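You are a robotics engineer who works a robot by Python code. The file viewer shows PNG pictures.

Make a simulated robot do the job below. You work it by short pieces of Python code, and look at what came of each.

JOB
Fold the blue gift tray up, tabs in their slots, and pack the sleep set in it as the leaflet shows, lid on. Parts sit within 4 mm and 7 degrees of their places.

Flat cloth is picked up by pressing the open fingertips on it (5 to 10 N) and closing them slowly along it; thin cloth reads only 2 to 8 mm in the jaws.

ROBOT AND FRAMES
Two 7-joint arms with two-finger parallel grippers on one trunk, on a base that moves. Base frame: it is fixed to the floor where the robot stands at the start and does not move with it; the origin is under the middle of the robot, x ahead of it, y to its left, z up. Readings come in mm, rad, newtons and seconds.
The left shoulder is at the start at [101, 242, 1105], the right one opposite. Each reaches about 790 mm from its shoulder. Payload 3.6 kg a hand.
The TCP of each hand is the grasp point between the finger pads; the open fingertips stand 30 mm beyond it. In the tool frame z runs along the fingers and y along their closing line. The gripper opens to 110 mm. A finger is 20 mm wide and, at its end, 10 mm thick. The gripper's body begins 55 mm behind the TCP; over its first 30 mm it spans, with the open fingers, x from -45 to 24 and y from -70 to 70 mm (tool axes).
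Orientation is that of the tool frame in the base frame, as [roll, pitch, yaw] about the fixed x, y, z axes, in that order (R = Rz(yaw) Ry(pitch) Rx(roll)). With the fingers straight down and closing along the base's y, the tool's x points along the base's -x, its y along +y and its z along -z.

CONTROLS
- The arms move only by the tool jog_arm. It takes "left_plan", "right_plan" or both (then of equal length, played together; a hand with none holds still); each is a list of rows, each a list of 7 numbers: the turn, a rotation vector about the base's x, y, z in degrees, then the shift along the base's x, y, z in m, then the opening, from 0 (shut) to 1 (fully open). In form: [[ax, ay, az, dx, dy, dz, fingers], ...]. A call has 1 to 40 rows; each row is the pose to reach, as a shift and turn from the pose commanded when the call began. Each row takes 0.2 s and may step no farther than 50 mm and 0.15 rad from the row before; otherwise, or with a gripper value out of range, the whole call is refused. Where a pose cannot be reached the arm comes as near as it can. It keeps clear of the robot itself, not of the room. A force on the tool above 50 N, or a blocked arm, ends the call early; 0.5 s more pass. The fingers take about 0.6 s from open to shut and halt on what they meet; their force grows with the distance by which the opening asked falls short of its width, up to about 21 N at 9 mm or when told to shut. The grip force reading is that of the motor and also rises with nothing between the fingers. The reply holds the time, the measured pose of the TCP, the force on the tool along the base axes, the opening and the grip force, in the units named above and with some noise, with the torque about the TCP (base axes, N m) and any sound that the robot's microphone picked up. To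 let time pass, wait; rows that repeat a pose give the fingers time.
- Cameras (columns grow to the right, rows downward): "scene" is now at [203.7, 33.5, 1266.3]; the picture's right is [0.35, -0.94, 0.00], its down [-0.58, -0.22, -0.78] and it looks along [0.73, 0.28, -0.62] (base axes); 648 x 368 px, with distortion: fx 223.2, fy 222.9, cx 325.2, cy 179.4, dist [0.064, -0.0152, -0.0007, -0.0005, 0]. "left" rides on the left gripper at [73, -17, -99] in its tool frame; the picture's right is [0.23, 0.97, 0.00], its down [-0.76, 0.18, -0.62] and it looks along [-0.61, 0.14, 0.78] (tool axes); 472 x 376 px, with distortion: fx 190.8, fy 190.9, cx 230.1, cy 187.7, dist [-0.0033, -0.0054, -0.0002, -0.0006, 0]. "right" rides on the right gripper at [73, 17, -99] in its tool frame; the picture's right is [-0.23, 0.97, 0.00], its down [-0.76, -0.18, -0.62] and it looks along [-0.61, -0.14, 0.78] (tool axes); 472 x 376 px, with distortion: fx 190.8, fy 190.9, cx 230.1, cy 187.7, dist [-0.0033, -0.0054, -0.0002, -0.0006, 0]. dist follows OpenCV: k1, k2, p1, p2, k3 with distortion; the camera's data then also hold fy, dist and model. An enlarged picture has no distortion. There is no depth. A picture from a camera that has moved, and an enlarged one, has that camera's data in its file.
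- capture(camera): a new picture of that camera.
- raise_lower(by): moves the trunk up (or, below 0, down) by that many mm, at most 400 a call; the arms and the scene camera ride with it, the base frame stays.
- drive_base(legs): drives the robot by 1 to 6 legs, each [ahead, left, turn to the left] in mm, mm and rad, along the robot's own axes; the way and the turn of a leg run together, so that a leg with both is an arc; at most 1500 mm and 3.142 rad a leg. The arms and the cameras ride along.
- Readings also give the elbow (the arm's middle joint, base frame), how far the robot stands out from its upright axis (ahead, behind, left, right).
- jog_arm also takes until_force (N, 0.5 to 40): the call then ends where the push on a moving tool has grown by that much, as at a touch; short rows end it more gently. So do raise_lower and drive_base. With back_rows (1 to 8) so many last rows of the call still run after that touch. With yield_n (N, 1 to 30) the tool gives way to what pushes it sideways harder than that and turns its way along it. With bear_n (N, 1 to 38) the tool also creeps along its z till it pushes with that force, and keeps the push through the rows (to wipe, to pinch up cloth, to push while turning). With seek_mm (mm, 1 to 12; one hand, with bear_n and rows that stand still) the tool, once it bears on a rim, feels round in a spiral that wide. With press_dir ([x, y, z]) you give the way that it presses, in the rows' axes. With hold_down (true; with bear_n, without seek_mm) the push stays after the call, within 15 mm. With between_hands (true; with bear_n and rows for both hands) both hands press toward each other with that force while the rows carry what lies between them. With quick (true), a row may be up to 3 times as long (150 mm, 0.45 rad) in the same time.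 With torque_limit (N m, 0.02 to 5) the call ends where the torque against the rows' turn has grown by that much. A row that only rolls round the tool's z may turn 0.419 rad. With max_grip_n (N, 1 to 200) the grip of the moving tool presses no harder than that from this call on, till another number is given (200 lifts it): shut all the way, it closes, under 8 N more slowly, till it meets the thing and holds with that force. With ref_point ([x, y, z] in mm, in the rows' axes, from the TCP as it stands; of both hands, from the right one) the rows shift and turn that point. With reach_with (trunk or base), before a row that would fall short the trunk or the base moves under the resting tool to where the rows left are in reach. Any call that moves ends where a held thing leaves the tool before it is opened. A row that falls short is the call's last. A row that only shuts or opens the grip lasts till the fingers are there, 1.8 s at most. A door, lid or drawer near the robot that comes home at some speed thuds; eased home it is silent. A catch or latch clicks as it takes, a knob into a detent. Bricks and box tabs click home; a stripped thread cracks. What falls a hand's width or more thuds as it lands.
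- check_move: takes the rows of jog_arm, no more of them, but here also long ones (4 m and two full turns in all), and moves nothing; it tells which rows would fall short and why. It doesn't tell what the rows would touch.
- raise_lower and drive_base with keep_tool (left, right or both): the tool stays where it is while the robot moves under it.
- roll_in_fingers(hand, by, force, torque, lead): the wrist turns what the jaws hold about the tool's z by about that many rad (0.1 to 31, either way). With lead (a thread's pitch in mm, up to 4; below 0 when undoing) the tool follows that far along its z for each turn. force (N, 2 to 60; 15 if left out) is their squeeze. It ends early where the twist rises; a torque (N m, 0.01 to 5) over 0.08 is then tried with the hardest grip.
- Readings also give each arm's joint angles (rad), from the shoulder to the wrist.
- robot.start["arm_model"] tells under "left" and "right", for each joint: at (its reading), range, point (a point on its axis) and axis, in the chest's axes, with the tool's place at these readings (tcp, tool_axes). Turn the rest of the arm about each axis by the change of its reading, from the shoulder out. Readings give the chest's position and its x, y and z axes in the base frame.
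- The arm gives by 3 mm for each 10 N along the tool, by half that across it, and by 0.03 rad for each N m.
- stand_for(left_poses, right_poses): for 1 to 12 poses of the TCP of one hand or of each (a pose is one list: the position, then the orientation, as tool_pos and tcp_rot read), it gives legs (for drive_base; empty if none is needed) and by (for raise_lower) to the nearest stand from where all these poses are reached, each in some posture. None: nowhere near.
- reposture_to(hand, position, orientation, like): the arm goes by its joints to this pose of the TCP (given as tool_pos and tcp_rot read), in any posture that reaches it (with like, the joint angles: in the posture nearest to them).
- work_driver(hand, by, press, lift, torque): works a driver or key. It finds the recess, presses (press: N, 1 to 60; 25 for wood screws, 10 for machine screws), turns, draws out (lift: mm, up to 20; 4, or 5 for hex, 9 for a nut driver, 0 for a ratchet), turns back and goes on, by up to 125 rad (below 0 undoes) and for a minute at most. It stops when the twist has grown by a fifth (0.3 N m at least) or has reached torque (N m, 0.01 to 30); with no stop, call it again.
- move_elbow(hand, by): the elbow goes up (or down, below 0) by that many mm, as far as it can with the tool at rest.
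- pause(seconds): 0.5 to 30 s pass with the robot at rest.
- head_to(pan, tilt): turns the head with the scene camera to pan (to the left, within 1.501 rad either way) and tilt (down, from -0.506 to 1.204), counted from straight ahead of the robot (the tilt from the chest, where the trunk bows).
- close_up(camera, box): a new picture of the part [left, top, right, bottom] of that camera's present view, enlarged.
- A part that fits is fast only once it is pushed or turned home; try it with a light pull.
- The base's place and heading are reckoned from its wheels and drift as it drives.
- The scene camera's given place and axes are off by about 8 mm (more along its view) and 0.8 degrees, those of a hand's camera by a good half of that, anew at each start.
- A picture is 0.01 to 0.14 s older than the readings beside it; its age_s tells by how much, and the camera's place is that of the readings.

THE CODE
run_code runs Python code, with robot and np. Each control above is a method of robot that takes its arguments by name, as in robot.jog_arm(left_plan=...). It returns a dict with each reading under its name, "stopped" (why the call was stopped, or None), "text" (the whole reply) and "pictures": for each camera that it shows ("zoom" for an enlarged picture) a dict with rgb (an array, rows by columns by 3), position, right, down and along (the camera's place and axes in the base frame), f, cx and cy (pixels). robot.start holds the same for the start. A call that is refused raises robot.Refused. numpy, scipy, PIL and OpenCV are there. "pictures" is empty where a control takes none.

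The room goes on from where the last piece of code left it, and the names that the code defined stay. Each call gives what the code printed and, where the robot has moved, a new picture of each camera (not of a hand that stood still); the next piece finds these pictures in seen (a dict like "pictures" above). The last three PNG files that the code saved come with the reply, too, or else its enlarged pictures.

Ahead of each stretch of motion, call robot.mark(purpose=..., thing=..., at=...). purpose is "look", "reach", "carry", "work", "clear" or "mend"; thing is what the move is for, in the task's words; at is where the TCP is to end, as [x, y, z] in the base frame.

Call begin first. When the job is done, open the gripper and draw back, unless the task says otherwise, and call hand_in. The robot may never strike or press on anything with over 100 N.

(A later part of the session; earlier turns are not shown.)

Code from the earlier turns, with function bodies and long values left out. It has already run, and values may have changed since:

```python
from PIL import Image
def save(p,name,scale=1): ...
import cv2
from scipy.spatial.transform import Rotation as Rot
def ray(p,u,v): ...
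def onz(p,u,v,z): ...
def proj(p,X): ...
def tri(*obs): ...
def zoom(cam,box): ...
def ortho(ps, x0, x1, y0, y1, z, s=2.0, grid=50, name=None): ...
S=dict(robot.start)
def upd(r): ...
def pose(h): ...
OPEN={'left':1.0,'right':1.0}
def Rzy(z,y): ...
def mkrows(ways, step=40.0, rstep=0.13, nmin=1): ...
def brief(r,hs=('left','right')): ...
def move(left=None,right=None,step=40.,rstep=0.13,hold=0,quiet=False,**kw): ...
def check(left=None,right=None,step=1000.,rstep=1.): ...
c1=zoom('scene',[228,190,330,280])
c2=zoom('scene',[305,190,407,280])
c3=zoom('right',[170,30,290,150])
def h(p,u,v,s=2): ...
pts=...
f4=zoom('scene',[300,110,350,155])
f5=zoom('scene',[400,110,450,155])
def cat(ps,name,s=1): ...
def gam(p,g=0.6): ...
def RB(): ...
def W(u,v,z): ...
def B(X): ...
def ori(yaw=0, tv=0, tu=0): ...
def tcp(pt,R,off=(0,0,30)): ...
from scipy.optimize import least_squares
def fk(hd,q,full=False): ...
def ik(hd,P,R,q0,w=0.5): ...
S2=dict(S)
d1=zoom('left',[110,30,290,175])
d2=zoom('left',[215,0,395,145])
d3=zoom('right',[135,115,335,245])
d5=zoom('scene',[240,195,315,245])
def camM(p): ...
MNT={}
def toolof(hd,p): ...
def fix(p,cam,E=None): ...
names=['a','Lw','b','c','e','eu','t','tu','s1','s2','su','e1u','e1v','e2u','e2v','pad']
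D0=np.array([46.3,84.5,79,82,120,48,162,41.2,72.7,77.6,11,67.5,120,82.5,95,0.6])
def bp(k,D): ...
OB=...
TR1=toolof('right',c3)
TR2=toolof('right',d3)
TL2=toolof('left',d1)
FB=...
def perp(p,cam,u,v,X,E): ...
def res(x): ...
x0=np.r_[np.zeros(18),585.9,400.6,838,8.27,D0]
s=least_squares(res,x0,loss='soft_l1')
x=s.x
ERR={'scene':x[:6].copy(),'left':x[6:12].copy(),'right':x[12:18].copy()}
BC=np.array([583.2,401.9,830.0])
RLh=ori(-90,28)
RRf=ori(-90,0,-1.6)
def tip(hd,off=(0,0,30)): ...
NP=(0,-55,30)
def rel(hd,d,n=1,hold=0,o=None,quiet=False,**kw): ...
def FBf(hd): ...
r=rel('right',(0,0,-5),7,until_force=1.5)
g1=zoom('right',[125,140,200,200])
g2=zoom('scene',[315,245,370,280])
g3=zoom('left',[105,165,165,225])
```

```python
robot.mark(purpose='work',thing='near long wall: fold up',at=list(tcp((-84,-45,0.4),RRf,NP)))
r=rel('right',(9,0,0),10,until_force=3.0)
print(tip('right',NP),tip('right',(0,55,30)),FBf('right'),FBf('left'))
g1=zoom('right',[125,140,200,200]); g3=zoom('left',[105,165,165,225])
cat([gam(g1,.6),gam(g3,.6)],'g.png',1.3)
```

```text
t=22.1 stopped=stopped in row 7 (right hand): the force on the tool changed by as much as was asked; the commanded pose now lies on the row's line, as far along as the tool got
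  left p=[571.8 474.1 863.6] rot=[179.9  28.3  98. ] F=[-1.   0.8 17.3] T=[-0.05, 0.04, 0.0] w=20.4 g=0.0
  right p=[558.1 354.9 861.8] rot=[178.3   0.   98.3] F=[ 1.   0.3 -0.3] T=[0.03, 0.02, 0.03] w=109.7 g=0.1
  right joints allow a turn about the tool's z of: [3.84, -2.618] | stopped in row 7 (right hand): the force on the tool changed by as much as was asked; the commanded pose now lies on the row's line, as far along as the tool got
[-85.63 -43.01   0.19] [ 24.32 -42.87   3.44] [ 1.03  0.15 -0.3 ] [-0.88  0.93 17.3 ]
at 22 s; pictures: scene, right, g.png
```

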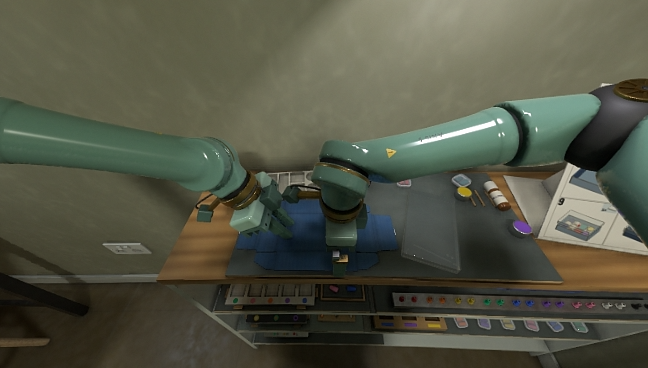

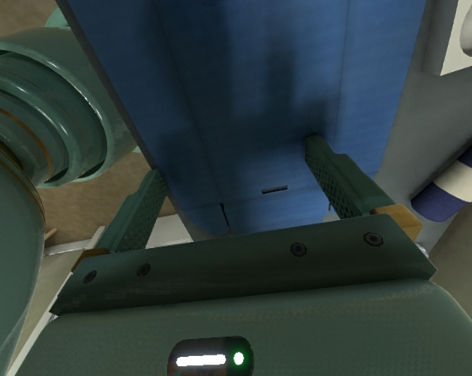

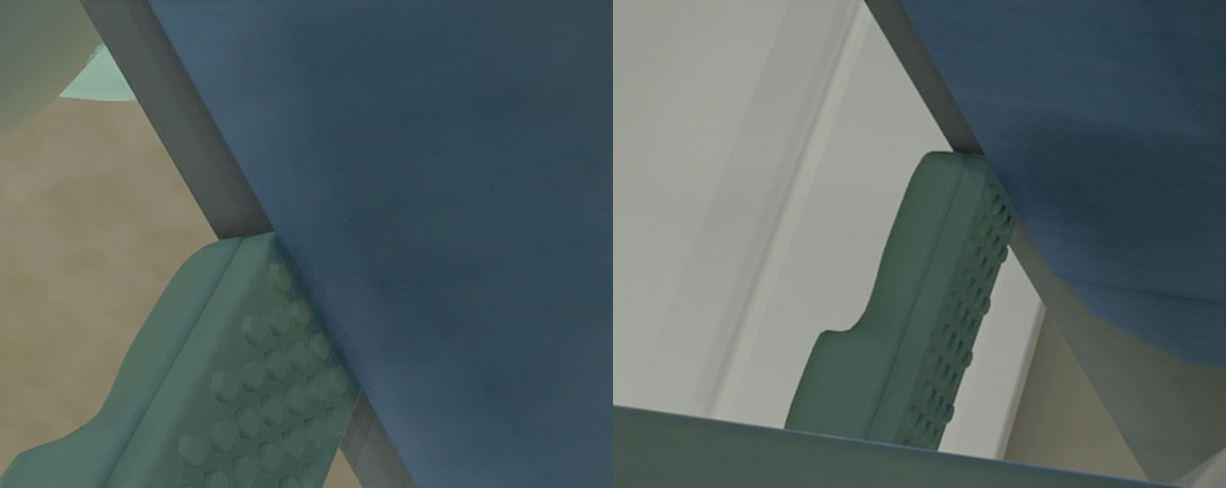

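```python
def path(hd,ds,os=None,hold=0,quiet=False,**kw):
    # ds: shifts in the bench frame from the commanded pose
    rows=[[0,0,0,*map(float,RB().apply(d)/1000),float(OPEN[hd] if os is None else os[i]/110)] for i,d in enumerate(ds)]; rows+=[rows[-1]]*hold
    r=upd(robot.jog_arm(**{hd+'_plan':rows},**kw)); OPEN[hd]=rows[-1][6]
    if not quiet: brief(r)
    return r
L=38.5
ds=[(1.2,0,0),(2.2,0,0)]
for a in [3,7,12,17,23,30,37,44,52,60]:
    dl=2.2+min(a,30)/30*0.8; t=np.radians(a); ds.append((L-(L-dl)*np.cos(t),0,(L-dl)*np.sin(t)))
r=path('right',ds)
print(tip('right',NP),FBf('right'),FBf('left'))
```

```text
t=24.9 stopped=None
  left p=[572.1 474.  863.6] rot=[180.   28.2  98. ] F=[-1.4  0.3 18. ] T=[-0.06, 0.04, 0.04] w=20.4 g=0.1
  right p=[578.8 356.7 892.9] rot=[178.3   0.   98.3] F=[ 0.7 -1.   0.4] T=[0.01, -0.02, 0.0] w=109.7 g=0.1
  right joints allow a turn about the tool's z of: [4.014, -2.618]
[-64.88 -44.18  31.29] [ 0.55 -1.09  0.4 ] [-1.34  0.5  18.  ]
at 25 s; pictures: scene, right
```

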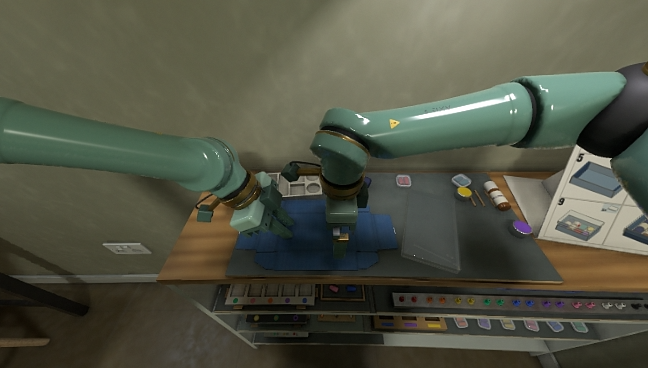

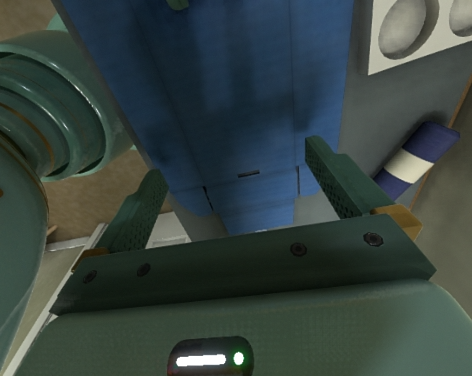

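```python
DM=dict(zip(names,x[22:]))
def overlay(p,cam,segs,s=2,g=0.7,col=(255,60,60)):
    q=fix(p,cam); im=np.array(Image.fromarray(gam(p,g)).resize((int(p['rgb'].shape[1]*s),int(p['rgb'].shape[0]*s)),Image.LANCZOS))
    for sg in segs:
        for a,b in zip(sg[:-1],sg[1:]):
            a=np.array(a,float);b=np.array(b,float);n=max(2,int(np.linalg.norm(b-a)/2.5))
            X=np.array([W(*(a+(b-a)*t)) for t in np.linspace(0,1,n)])
            ok=(X-q['position'])@q['along']>5
            for uv in ((proj(q,X[ok])+.5)*s-.5 if ok.any() else []):
                if abs(uv).max()<5000: cv2.circle(im,(int(round(uv[0])),int(round(uv[1]))),1,col,-1)
    return im
def flat(z=2.2):
    d=DM; sg=[]
    for su in(1,-1):
        for sv in(1,-1):
            sg.append([(su*u,sv*v,z) for u,v in [(d['Lw'],0),(d['Lw'],d['b']),(d['a'],d['b'])]])
            sg.append([(su*u,sv*v,z) for u,v in [(d['e2u'],d['e2v']),(d['e1u'],d['e1v'])]])
            sg.append([(su*u,sv*v,z) for u,v in [(d['a'],0),(d['a'],d['c']),(0,d['c'])]])
            sg.append([(su*u,sv*v,z) for u,v in [(d['eu'],d['c']+8),(d['eu'],d['e']),(0,d['e'])]])
            sg.append([(su*u,sv*v,z) for u,v in [(44,d['e']),(d['tu'],d['t']),(0,d['t'])]])
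            sg.append([(su*u,sv*v,z) for u,v in [(0,d['s1']),(d['su'],d['s1']),(d['su'],d['s2']),(0,d['s2'])]])
    return sg
g1=zoom('right',[130,110,330,250]); g2=zoom('scene',[300,215,405,280]); g3=zoom('left',[80,40,270,215])
cat([overlay(g1,'right',flat()),overlay(g3,'left',flat())],'g.png'); cat([overlay(g2,'scene',flat())],'g2.png')
```

```text
at 25 s; pictures: g.png, g2.png
```

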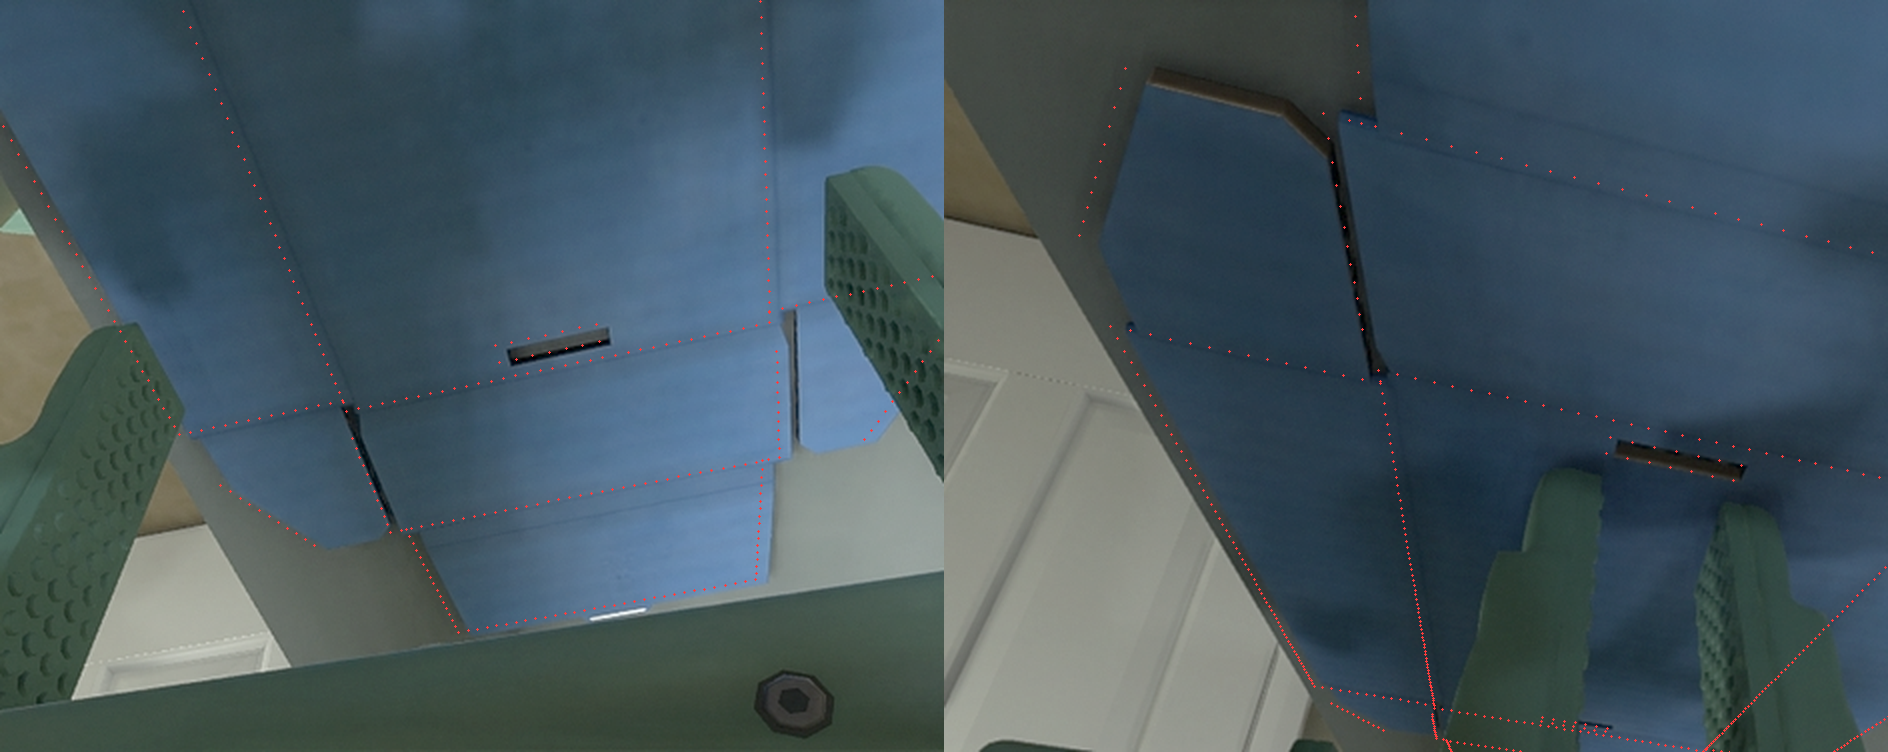

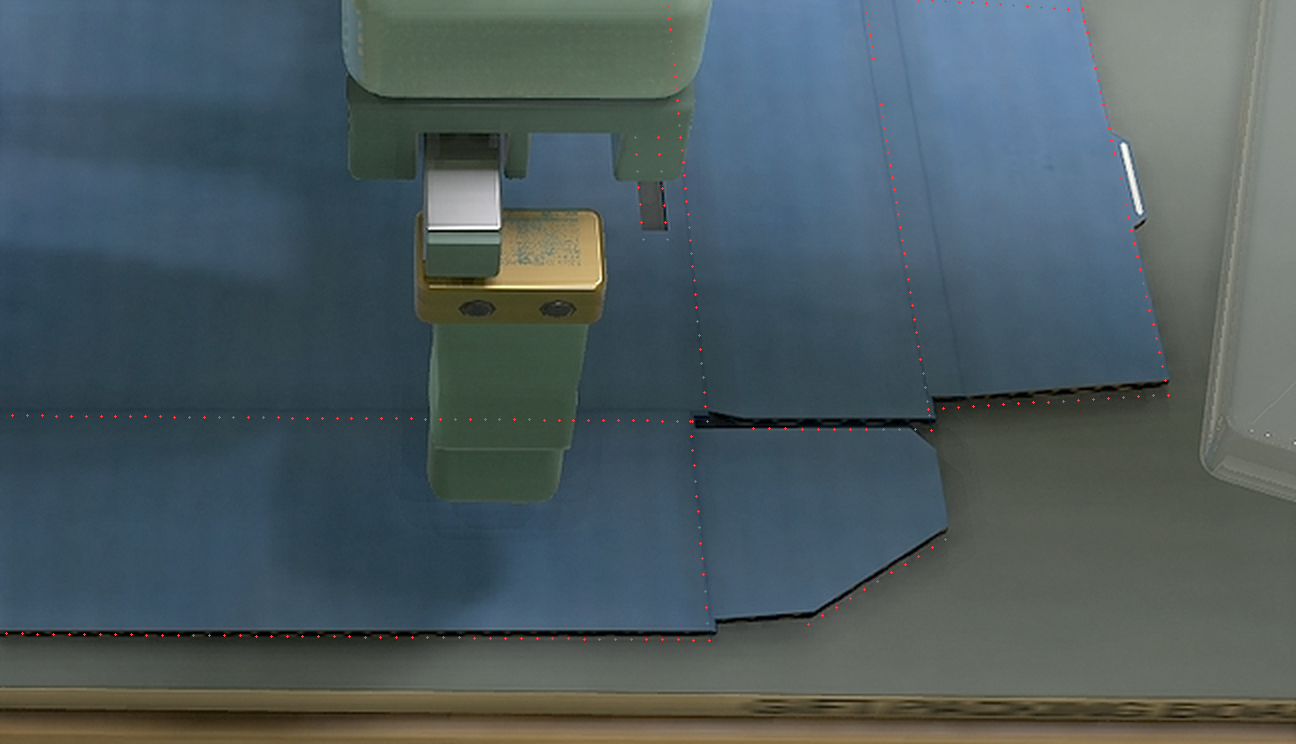

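```python
robot.mark(purpose='mend',thing='blue gift tray: firmer hold, finger back to the near wall edge',at=list(tcp((-86,-42,0.3),RRf,NP)))
r=move(left=[(tcp((0,59,10),RLh),RLh,31)],right=[(tcp((-86.5,-42,4),RRf,NP),RRf,None)],step=10)
r=upd(robot.jog_arm(left_plan=[[0,0,0,0,0,0,OPEN['left']]]*9,bear_n=30,press_dir=[0,0,-1],hold_down=True)); brief(r)
print(tip('left',(10,0,30)),tip('right',NP))
r=rel('right',(0,0,-6),8,until_force=1.5)
print(tip('right',NP),FBf('right'))
g1=zoom('right',[125,140,200,200]); g3=zoom('left',[105,165,165,225])
cat([gam(g1,.6),gam(g3,.6)],'g.png',1.3)
```

```text
t=26.9 stopped=None
  left p=[571.9 475.9 862.6] rot=[179.7  28.1  98.1] F=[ 1.5  1.  10.3] T=[0.04, 0.06, -0.01] w=29.9 g=0.0
  right p=[558.6 358.1 865.6] rot=[178.3   0.   98.3] F=[ 0.4  0.3 -0.2] T=[0.02, -0.02, 0.0] w=109.7 g=0.1
  left joints allow a turn about the tool's z of: [2.793, -3.316] | right joints allow a turn about the tool's z of: [3.84, -2.618]
t=28.9 stopped=None
  left p=[571.9 476.  862.3] rot=[179.6  28.4  98.1] F=[ 0.2  3.5 30.2] T=[-0.06, 0.18, -0.05] w=29.9 g=0.0
  right p=[557.4 356.2 864.6] rot=[178.3   0.   98.3] F=[-0.4 -0.3 -0.1] T=[0.01, 0.0, 0.03] w=109.7 g=0.1
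  left joints allow a turn about the tool's z of: [2.793, -3.316]
[-0.43 69.5   1.15] [-86.14 -41.63   2.99]
t=30.7 stopped=stopped in row 6 (right hand): the force on the tool changed by as much as was asked; the commanded pose now lies on the row's line, as far along as the tool got
  left p=[571.9 476.  862.3] rot=[179.6  28.4  98.1] F=[ 0.   2.9 29.7] T=[-0.07, 0.15, -0.02] w=29.9 g=0.0
  right p=[557.6 356.4 862.1] rot=[178.3   0.   98.3] F=[ 0.  -0.5 -0.5] T=[-0.01, 0.01, 0.0] w=109.7 g=0.0
  right joints allow a turn about the tool's z of: [3.84, -2.618] | stopped in row 6 (right hand): the force on the tool changed by as much as was asked; the commanded pose now lies on the row's line, as far along as the tool got
[-85.91 -41.46   0.49] [-0.07 -0.49 -0.5 ]
at 31 s; pictures: scene, right, left, g.png
```

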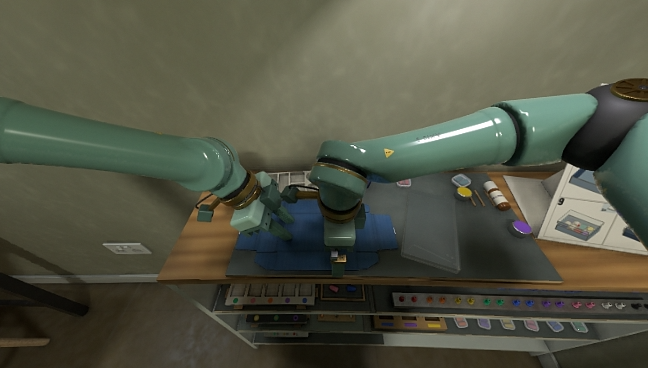

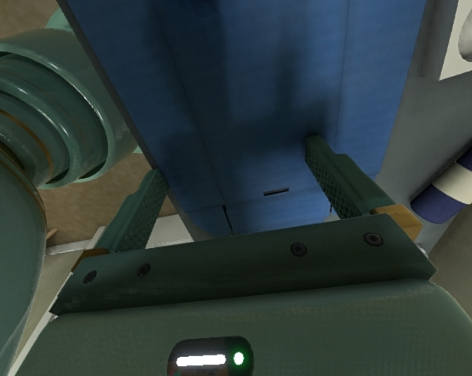

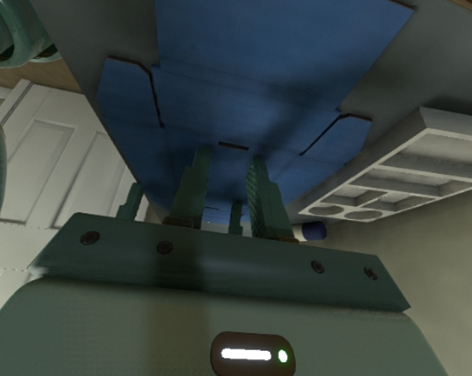

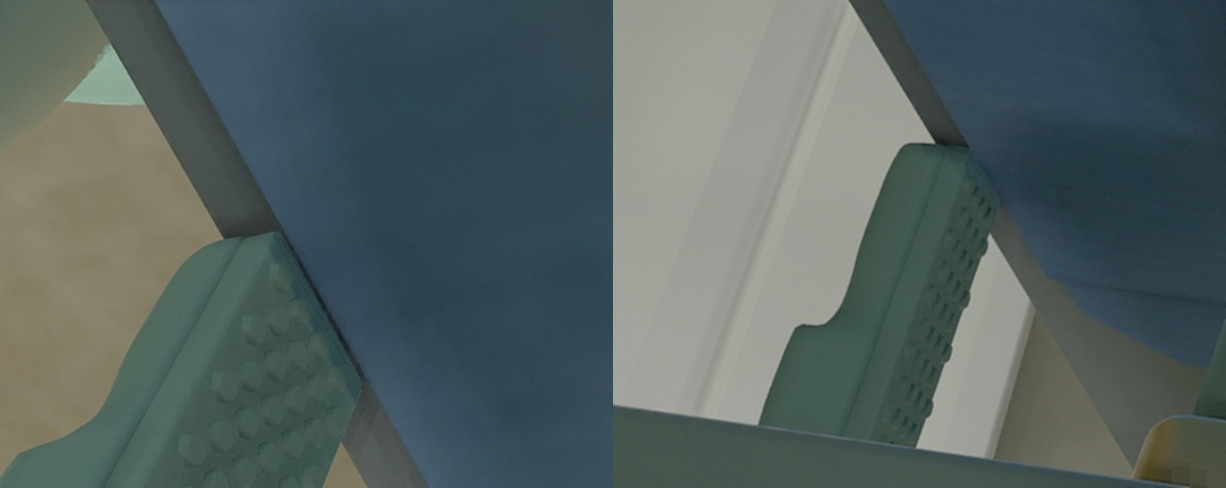

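```python
robot.mark(purpose='work',thing='near long wall: fold up',at=list(tcp((-62,-42,30),RRf,NP)))
r=rel('right',(4,0,-0.2),3,hold=2)
print(tip('right',NP),FBf('right'),FBf('left'))
g1=zoom('right',[125,140,200,200]); g3=zoom('left',[105,165,165,225])
cat([gam(g1,.6),gam(g3,.6)],'g.png',1.3)
```

```text
t=31.7 stopped=None
  left p=[571.9 475.9 862.3] rot=[179.6  28.4  98.2] F=[ 1.   4.2 28.2] T=[-0.06, 0.17, 0.05] w=29.9 g=0.0
  right p=[559.4 355.7 861.5] rot=[178.8   0.1  98.4] F=[-6.2 -2.   1.3] T=[-0.09, 0.26, 0.12] w=109.7 g=0.4
  right joints allow a turn about the tool's z of: [3.84, -2.618]
[-84.48 -42.63   0.32] [-6.42 -1.1   1.3 ] [ 1.59  4.01 28.2 ]
at 32 s; pictures: scene, g.png
```

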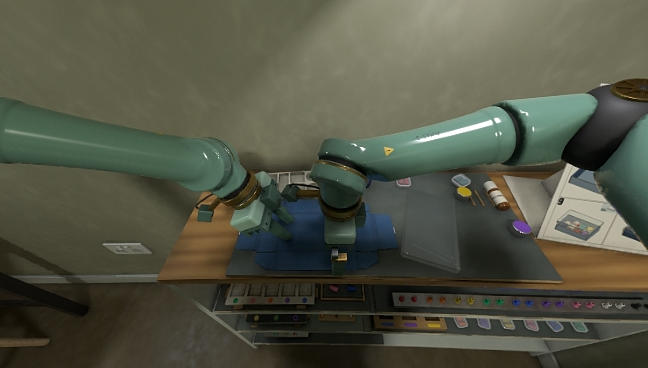

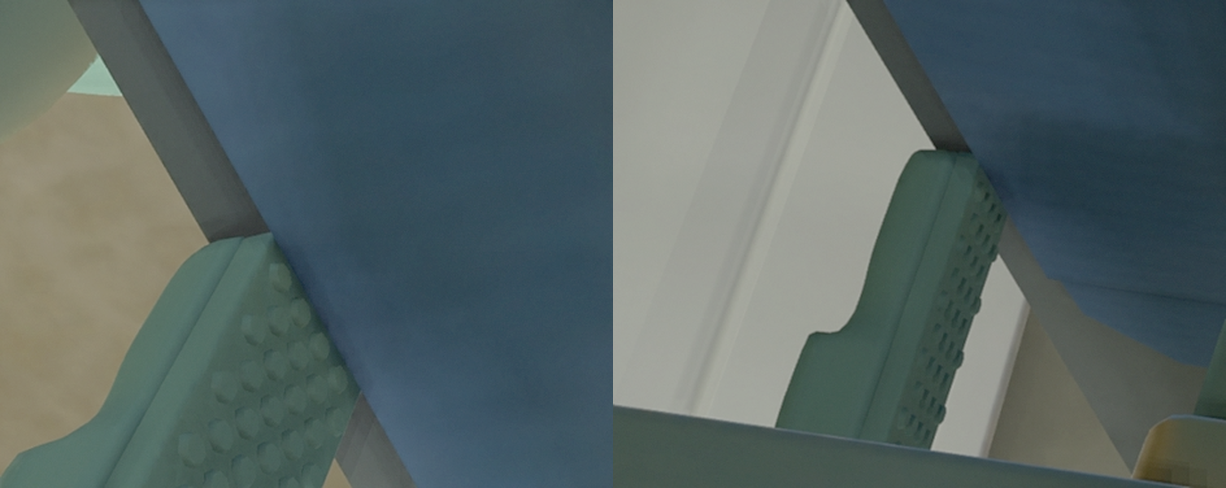

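```python
def arc(angs,L,a0=0,bias=2.0,sg=(1,0),b0=0):
    def f(a):
        dl=bias*min(a,25)/25; t=np.radians(a); return np.array([L-(L-dl)*np.cos(t),(L-dl)*np.sin(t)])
    return [(sg[0]*(f(a)-f(a0))[0],sg[1]*(f(a)-f(a0))[0],(f(a)-f(a0))[1]) for a in angs]
r=path('right',arc([3,6,10,14,19,24,30],38.5))
print(tip('right',NP),FBf('right'),FBf('left'))
g1=zoom('right',[105,120,220,220]); g3=zoom('left',[95,140,195,225])
cat([gam(g1,.6),gam(g3,.6)],'g.png',1.3)
```

```text
t=34.1 stopped=None
  left p=[572.2 475.8 862.3] rot=[179.6  28.4  98.4] F=[ 0.6  3.1 28.5] T=[-0.13, 0.16, 0.13] w=29.9 g=0.1
  right p=[570.8 358.4 880.1] rot=[178.4   0.2  98.3] F=[ 0.4  0.2 -0.5] T=[0.0, 0.03, -0.01] w=109.7 g=0.0
  right joints allow a turn about the tool's z of: [3.84, -2.618]
[-72.59 -41.45  18.54] [ 0.42  0.14 -0.5 ] [ 1.04  2.98 28.5 ]
at 34 s; pictures: scene, right, g.png
```

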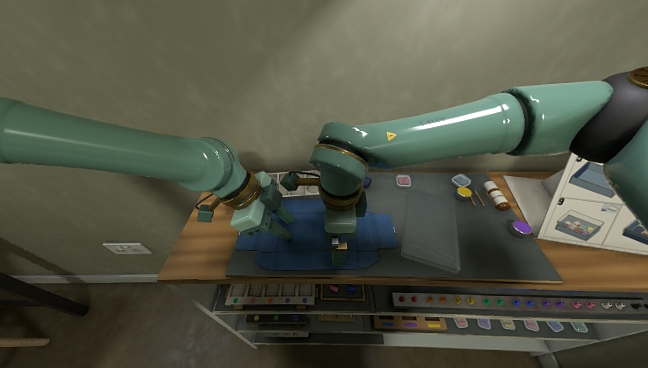

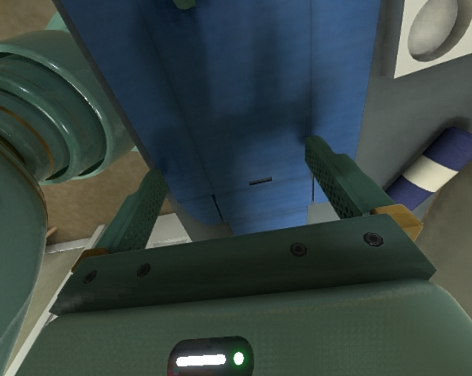

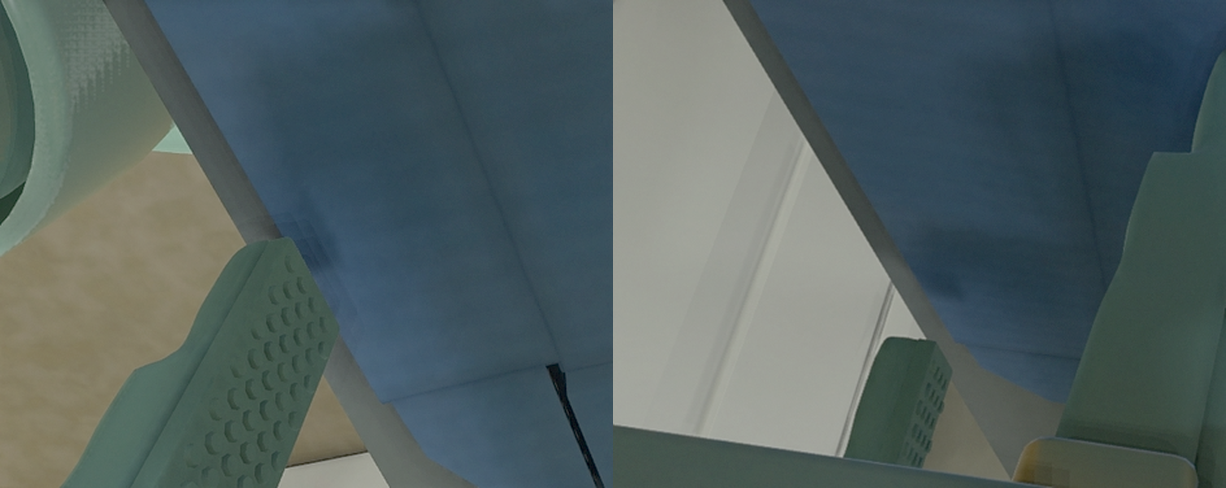

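```python
g1=zoom('right',[130,110,330,250]); g2=zoom('scene',[300,225,405,285]); g3=zoom('left',[80,40,270,215]); g4=zoom('scene',[235,225,340,285]); g5=zoom('left',[95,45,170,105])
cat([overlay(g1,'right',flat()),overlay(g3,'left',flat())],'g.png'); cat([overlay(g4,'scene',flat(),1.5),overlay(g2,'scene',flat(),1.5)],'g2.png'); cat([gam(g5,.6)],'g3.png',2)
```

```text
at 34 s; pictures: g.png, g2.png, g3.png
```

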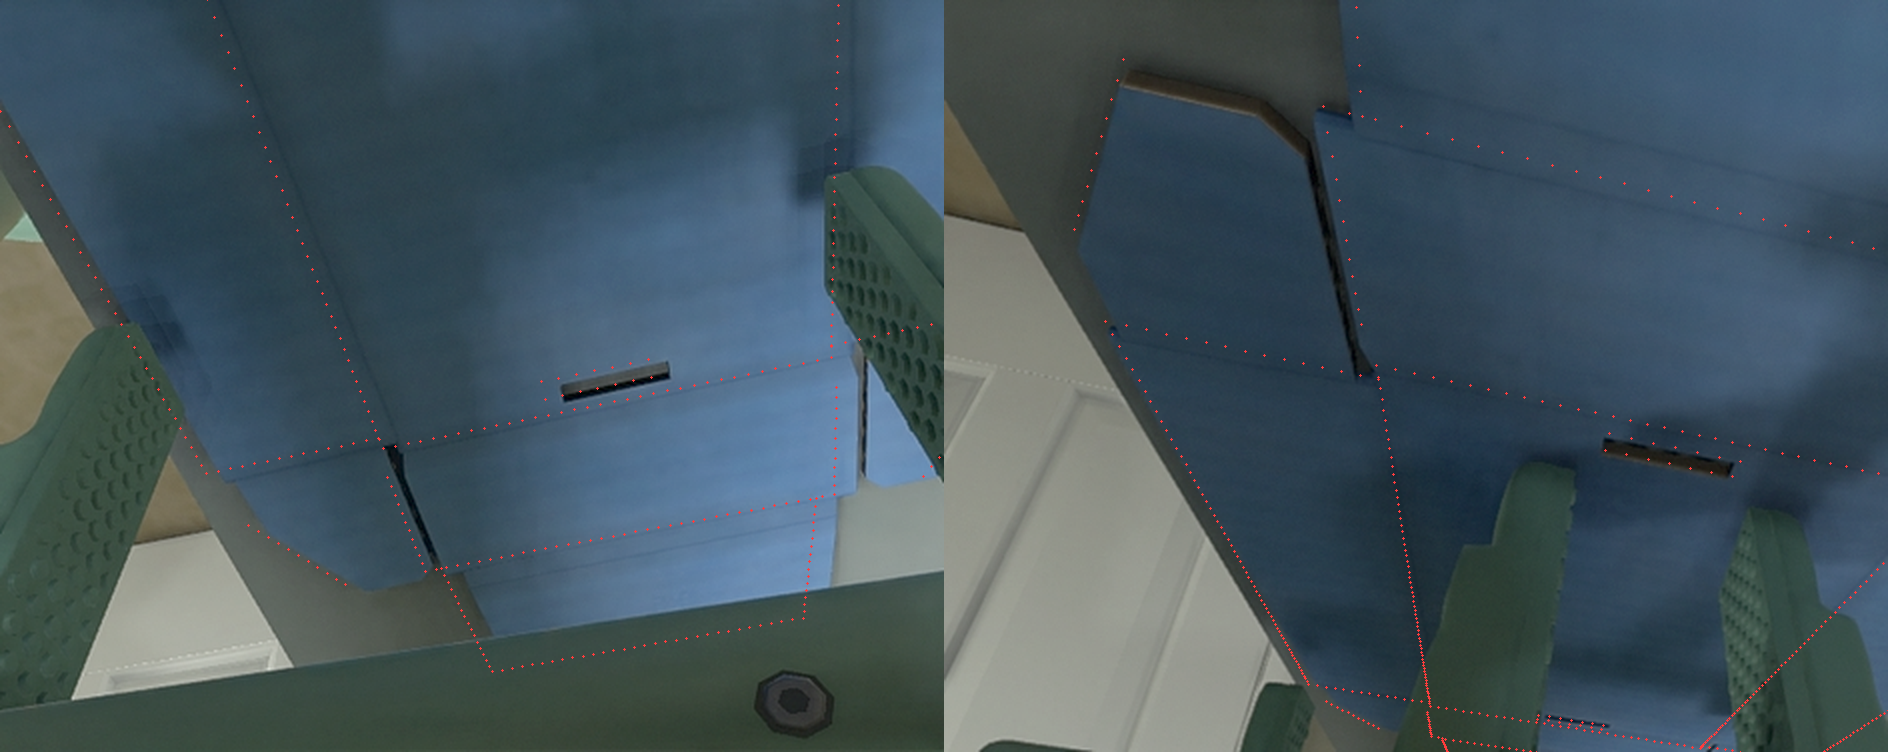

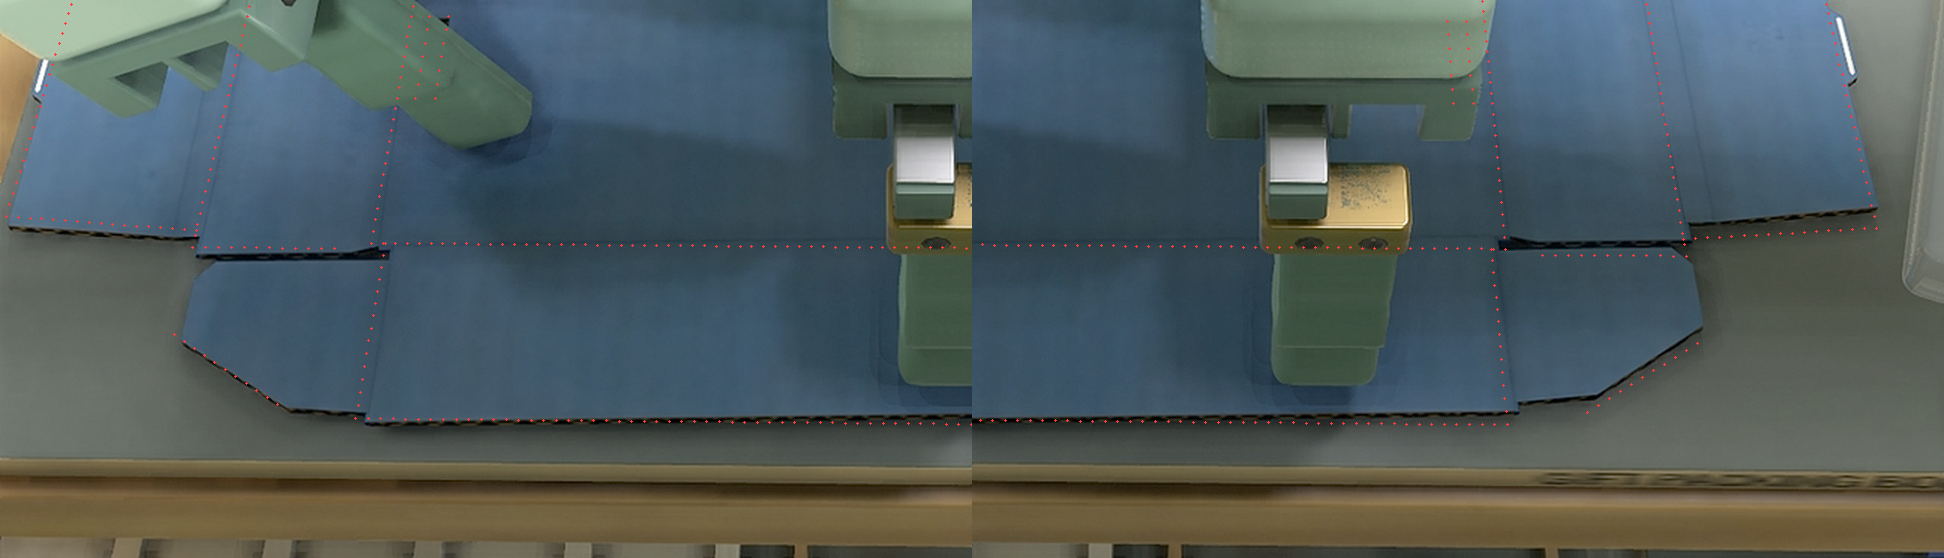

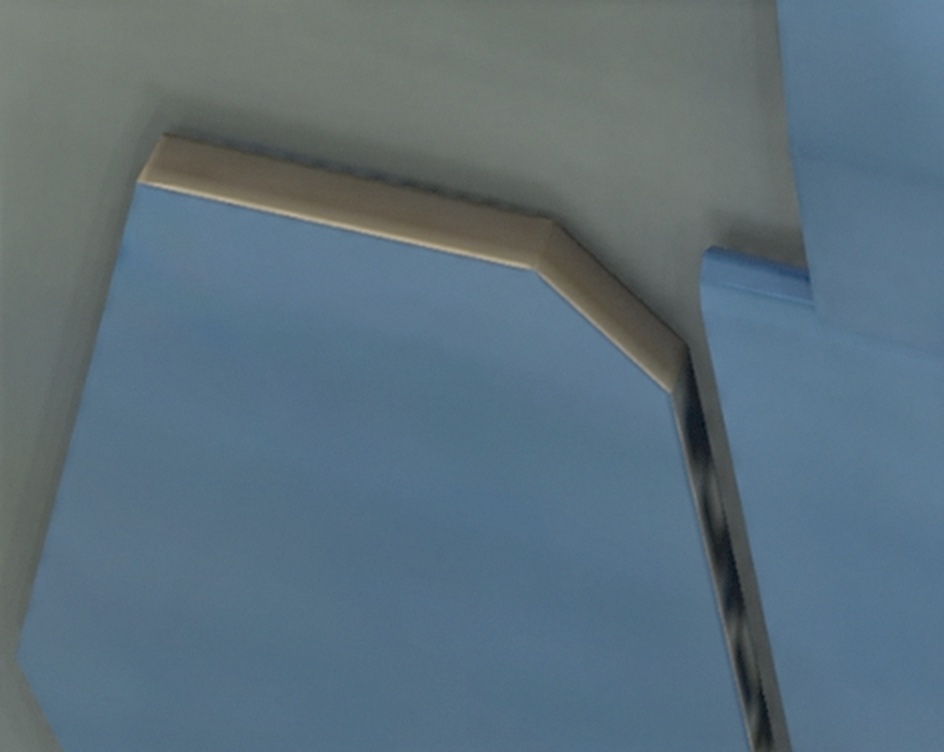

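```python
RRt=ori(-90,0,-35); NP60=(0,-30,30)
pl,Rl=pose('left')
ax=np.array([np.sin(np.radians(35)),0,-np.cos(np.radians(35))])
pin=np.array([-101.,-42,-24]); pre=pin-ax*45
check(right=[(tcp(pre,RRt,NP60),RRt,60),(tcp(pin,RRt,NP60),RRt,60),(tcp((-101,-42,5),RRt,NP60),RRt,60),(tcp((-62,-42,24),RRt,NP60),RRt,60)],step=40,rstep=.14)
rows=mkrows({'right':[(tcp(pre,RRt,NP60),RRt,60)]},step=9,rstep=.09)['right']; n=len(rows); print(n)
lrows=[[0,0,0,0,0,0.0065,OPEN['left']]]+[[0,0,0,*map(float,RB().apply([-28*(i+1)/(n-1),0,6.5])/1000),OPEN['left']] for i in range(n-1)]
robot.mark(purpose='mend',thing='blue gift tray: slide the near wall over the bench edge',at=list(pl+RB().apply([-28,0,0])))
r=upd(robot.jog_arm(left_plan=lrows,right_plan=rows)); OPEN['right']=60/110; brief(r)
print(tip('left',(10,0,30)),tip('right',NP60),FBf('left'))
```

```text
right hand would fall short: row 5, 6, 7, 8 (row 5: the arm would meet the robot's body; short by 20.0 mm and 0.122 rad; another posture of the arm reaches the last pose; with reach_with the robot looks for a place from which the rows are in reach)
12
t=37.2 stopped=None
  left p=[553.4 472.9 863.5] rot=[179.5  28.1  98.1] F=[ 6.3  0.3 14.8] T=[-0.07, -0.01, 0.02] w=29.7 g=0.1
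  right p=[493.6 346.4 882.5] rot=[152.9  -0.2  98.1] F=[-0.2 -0.7  0. ] T=[0.01, 0.03, 0.0] w=68.2 g=0.1
  right hand out of reach, approached as far as the arm can: row 10 (row 10: the arm would meet the robot's body; short by 6.0 mm and 0.035 rad) | left joints allow a turn about the tool's z of: [2.793, -3.316] | right joints allow a turn about the tool's z of: [3.142, -1.396]
[-19.1   69.19   2.33] [-109.65  -42.04   12.13] [ 6.28 -0.6  14.8 ]
at 37 s; pictures: scene, right, left
```

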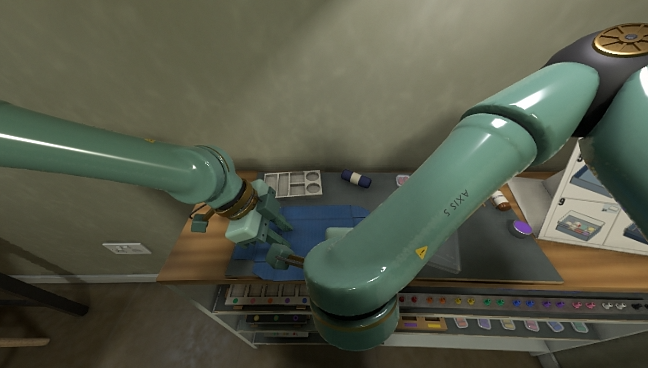

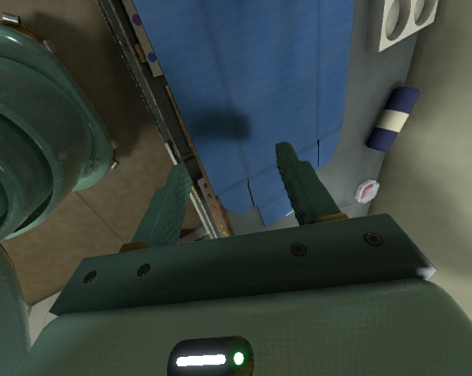

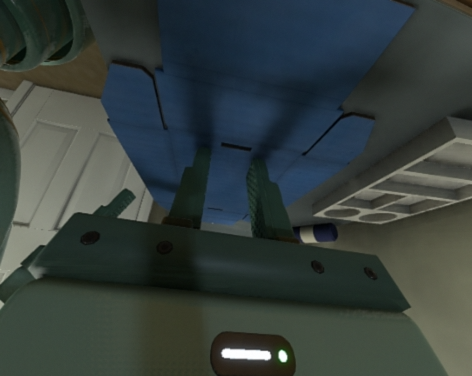

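```python
OPEN['right']=68/110; NP68=(0,-34,30)
g1=zoom('right',[120,40,340,240]); cat([gam(g1,.7)],'g.png',2)
RRt=ori(-90,0,-26)
check(right=[(tcp((-100,-42,-27),RRt,NP68),RRt,68),(tcp((-100,-42,5),RRt,NP68),RRt,68),(tcp((-62,-42,24),RRt,NP68),RRt,68)],step=20,rstep=.14)
print(tip('right',NP68))
```

```text
every row is in reach
[-113.21  -42.03   10.31]
at 37 s; pictures: scene, g.png
```

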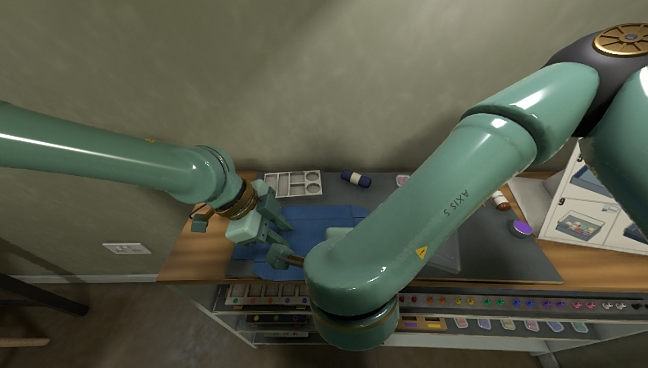

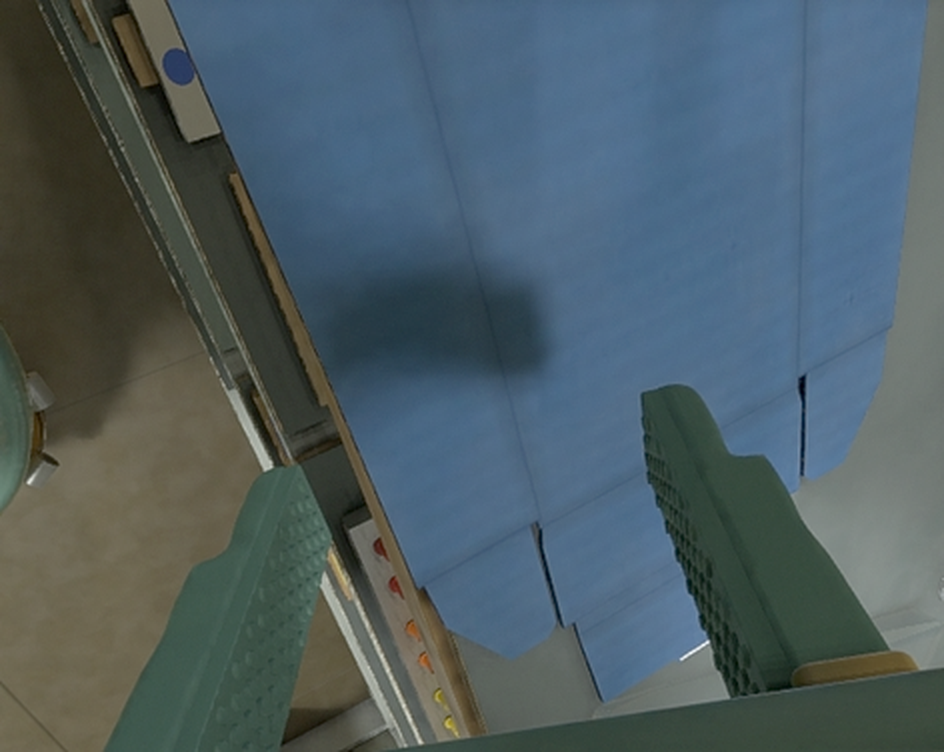

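```python
def at(p,cam,u,v,z,s=2):
    _,a,b=h(p,u,v,s); return B(onz(fix(p,cam),a,b,BC[2]+z))
for n_,uv,z in [('wall edge',(172,0),3),('wall corner',(425,586),3),('hinge',(408,0),3),('hinge',(538,522),3),('board edge',(452,636),.4),('board edge',(485,735),.4),('bench lower',(300,355),-30),('bench lower',(415,650),-30),('far hinge',(801,376),3),('far corner',(893,327),3)]:
    print(n_,at(g1,'right',*uv,z))
print(B(fix(g1,'right')['position']))
print('bench edge (scene)',at(c1,'scene',100,731,-5.6),at(c1,'scene',213,700,.4),at(c1,'scene',213,715,-5.6),at(c2,'scene',1200,714,.4))
```

```text
wall edge [-101.87   42.58    3.  ]
wall corner [-96.09 -83.95   3.  ]
hinge [-63.18  34.35   3.  ]
hinge [-60.31 -82.26   3.  ]
board edge [ -93.15 -106.96    0.4 ]
board edge [ -93.82 -152.84    0.4 ]
bench lower [-98.95 -26.4  -30.  ]
bench lower [-100.1  -133.19  -30.  ]
far hinge [ 34.99 -78.76   3.  ]
far corner [ 73.29 -78.09   3.  ]
[-126.2    32.8   148.36]
bench edge (scene) [-98.16 195.87  -5.6 ] [-93.15 169.31   0.4 ] [-94.32 170.89  -5.6 ] [ -92.85 -201.86    0.4 ]
at 37 s; pictures: none, as the robot has not moved
```

```python
NP90=(0,-45,30); RRt=ori(-90,0,-26)
def rows_ok(**pl):
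    t=robot.check_move(**pl)['text']; ok=t.startswith('every row is in reach')
    if not ok: print(t)
    return ok
rows=mkrows({'right':[(tcp((-113,-42,4),RRt,NP90),RRt,90),(tcp((-102,-42,-28),RRt,NP90),RRt,90)]},step=[6,8.5])['right']; n=len(rows); print(n)
rows+=[rows[-1]]*3; n=len(rows)
lrows=[[0,0,0,*map(float,RB().apply([-16*np.clip((i+1-(n-5))/5,0,1),0,0])/1000),OPEN['left']] for i in range(n)]
if rows_ok(left_plan=lrows,right_plan=rows):
    robot.mark(purpose='reach',thing='near long wall: finger under its edge',at=list(tcp((-102,-42,-28),RRt,NP90)))
    r=upd(robot.jog_arm(left_plan=lrows,right_plan=rows)); OPEN['right']=90/110; brief(r)
    print(tip('left',(10,0,30)),tip('right',NP90),FBf('left'),FBf('right'))
    g1=zoom('right',[110,110,260,240]); g3=zoom('left',[60,130,190,240]); cat([gam(g1,.7),gam(g3,.7)],'g.png',1.6)
```

```text
6
t=39.4 stopped=None
  left p=[537.7 470.1 864.5] rot=[179.3  28.   98. ] F=[ 5.7  3.  15.4] T=[-0.06, -0.04, 0.0] w=29.7 g=0.0
  right p=[514.1 348.9 849. ] rot=[153.7   0.3  98.3] F=[ 0.8 -0.5  0.7] T=[-0.01, 0.03, -0.01] w=89.9 g=0.0
  left joints allow a turn about the tool's z of: [2.967, -3.142] | right joints allow a turn about the tool's z of: [2.967, -4.014]
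[-34.99  68.72   3.32] [-103.01  -42.93  -27.82] [ 6.07  2.16 15.4 ] [ 0.72 -0.61  0.7 ]
at 39 s; pictures: scene, right, left, g.png
```

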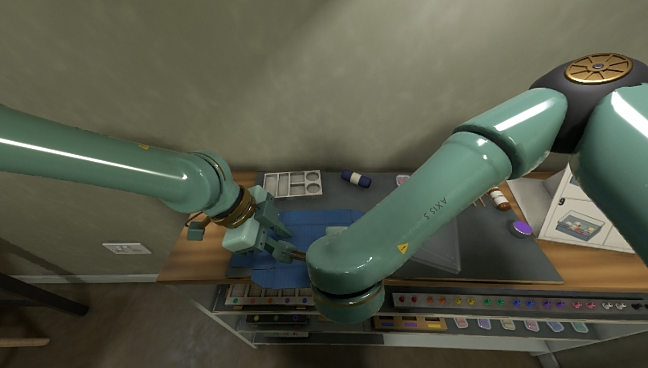

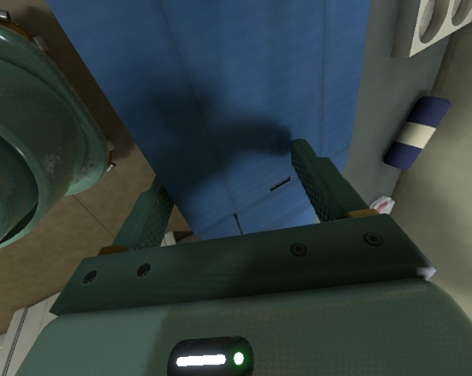

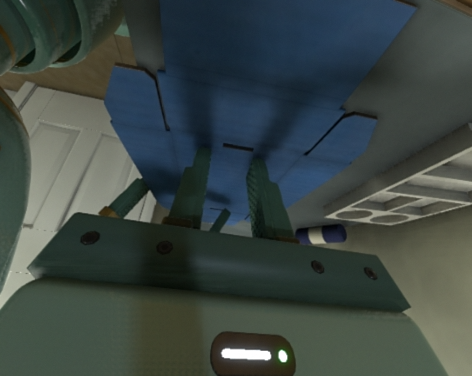

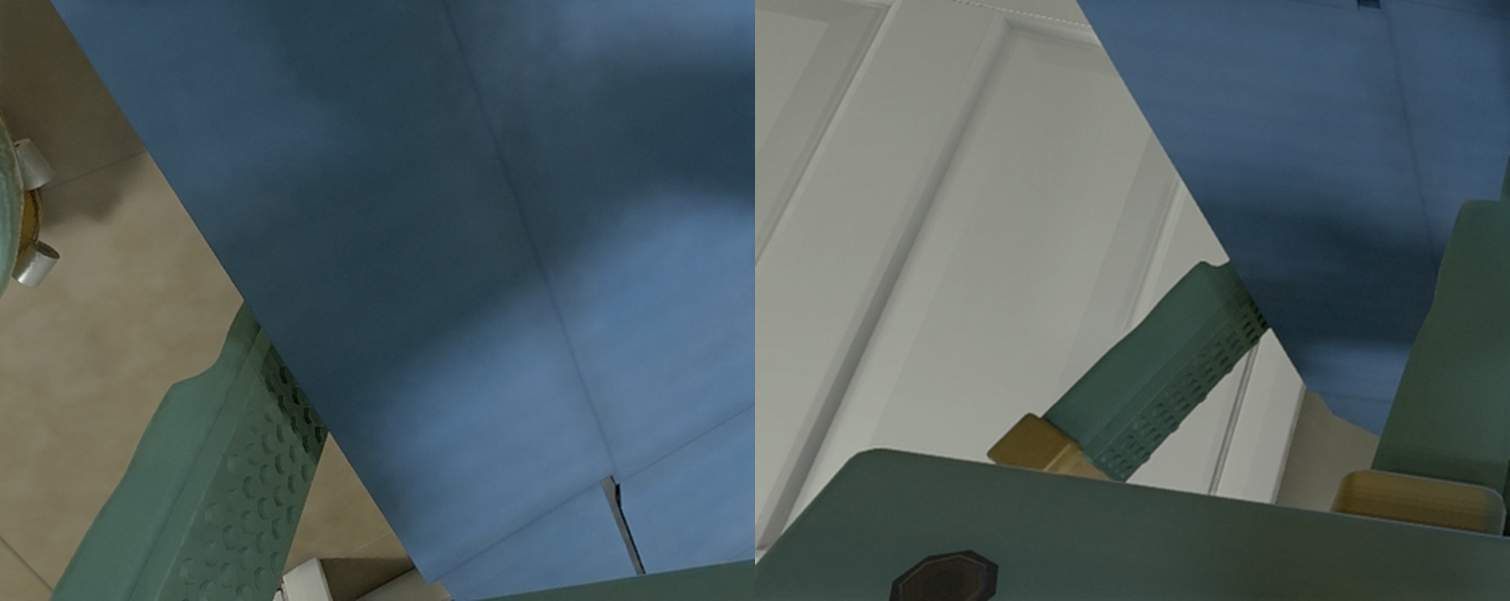

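```python
F0=FBf('right')
robot.mark(purpose='work',thing='near long wall: fold up',at=list(tcp((-100,-42,0),RRt,NP90)))
r=path('right',[(0.3,0,4),(0.6,0,9),(1,0,15),(1.5,0,21),(2.5,0,27)],hold=2)
print(tip('right',NP90),FBf('right'),FBf('left'))
g1=zoom('right',[110,110,260,240]); g3=zoom('left',[60,130,190,240]); cat([gam(g1,.7),gam(g3,.7)],'g.png',1.6)
```

```text
t=40.8 stopped=None
  left p=[536.  469.1 863.8] rot=[179.3  28.1  98.2] F=[ 6.   1.8 18.5] T=[-0.11, -0.01, 0.19] w=29.7 g=0.0
  right p=[515.2 349.2 876.1] rot=[153.7   0.5  98.2] F=[-4.1  0.  -2.9] T=[-0.05, -0.03, 0.04] w=91.0 g=2.5
  right joints allow a turn about the tool's z of: [3.142, -4.014]
[-101.84  -42.86   -0.75] [-4.06  0.58 -2.9 ] [ 6.2   0.93 18.5 ]
at 41 s; pictures: scene, right, g.png
```

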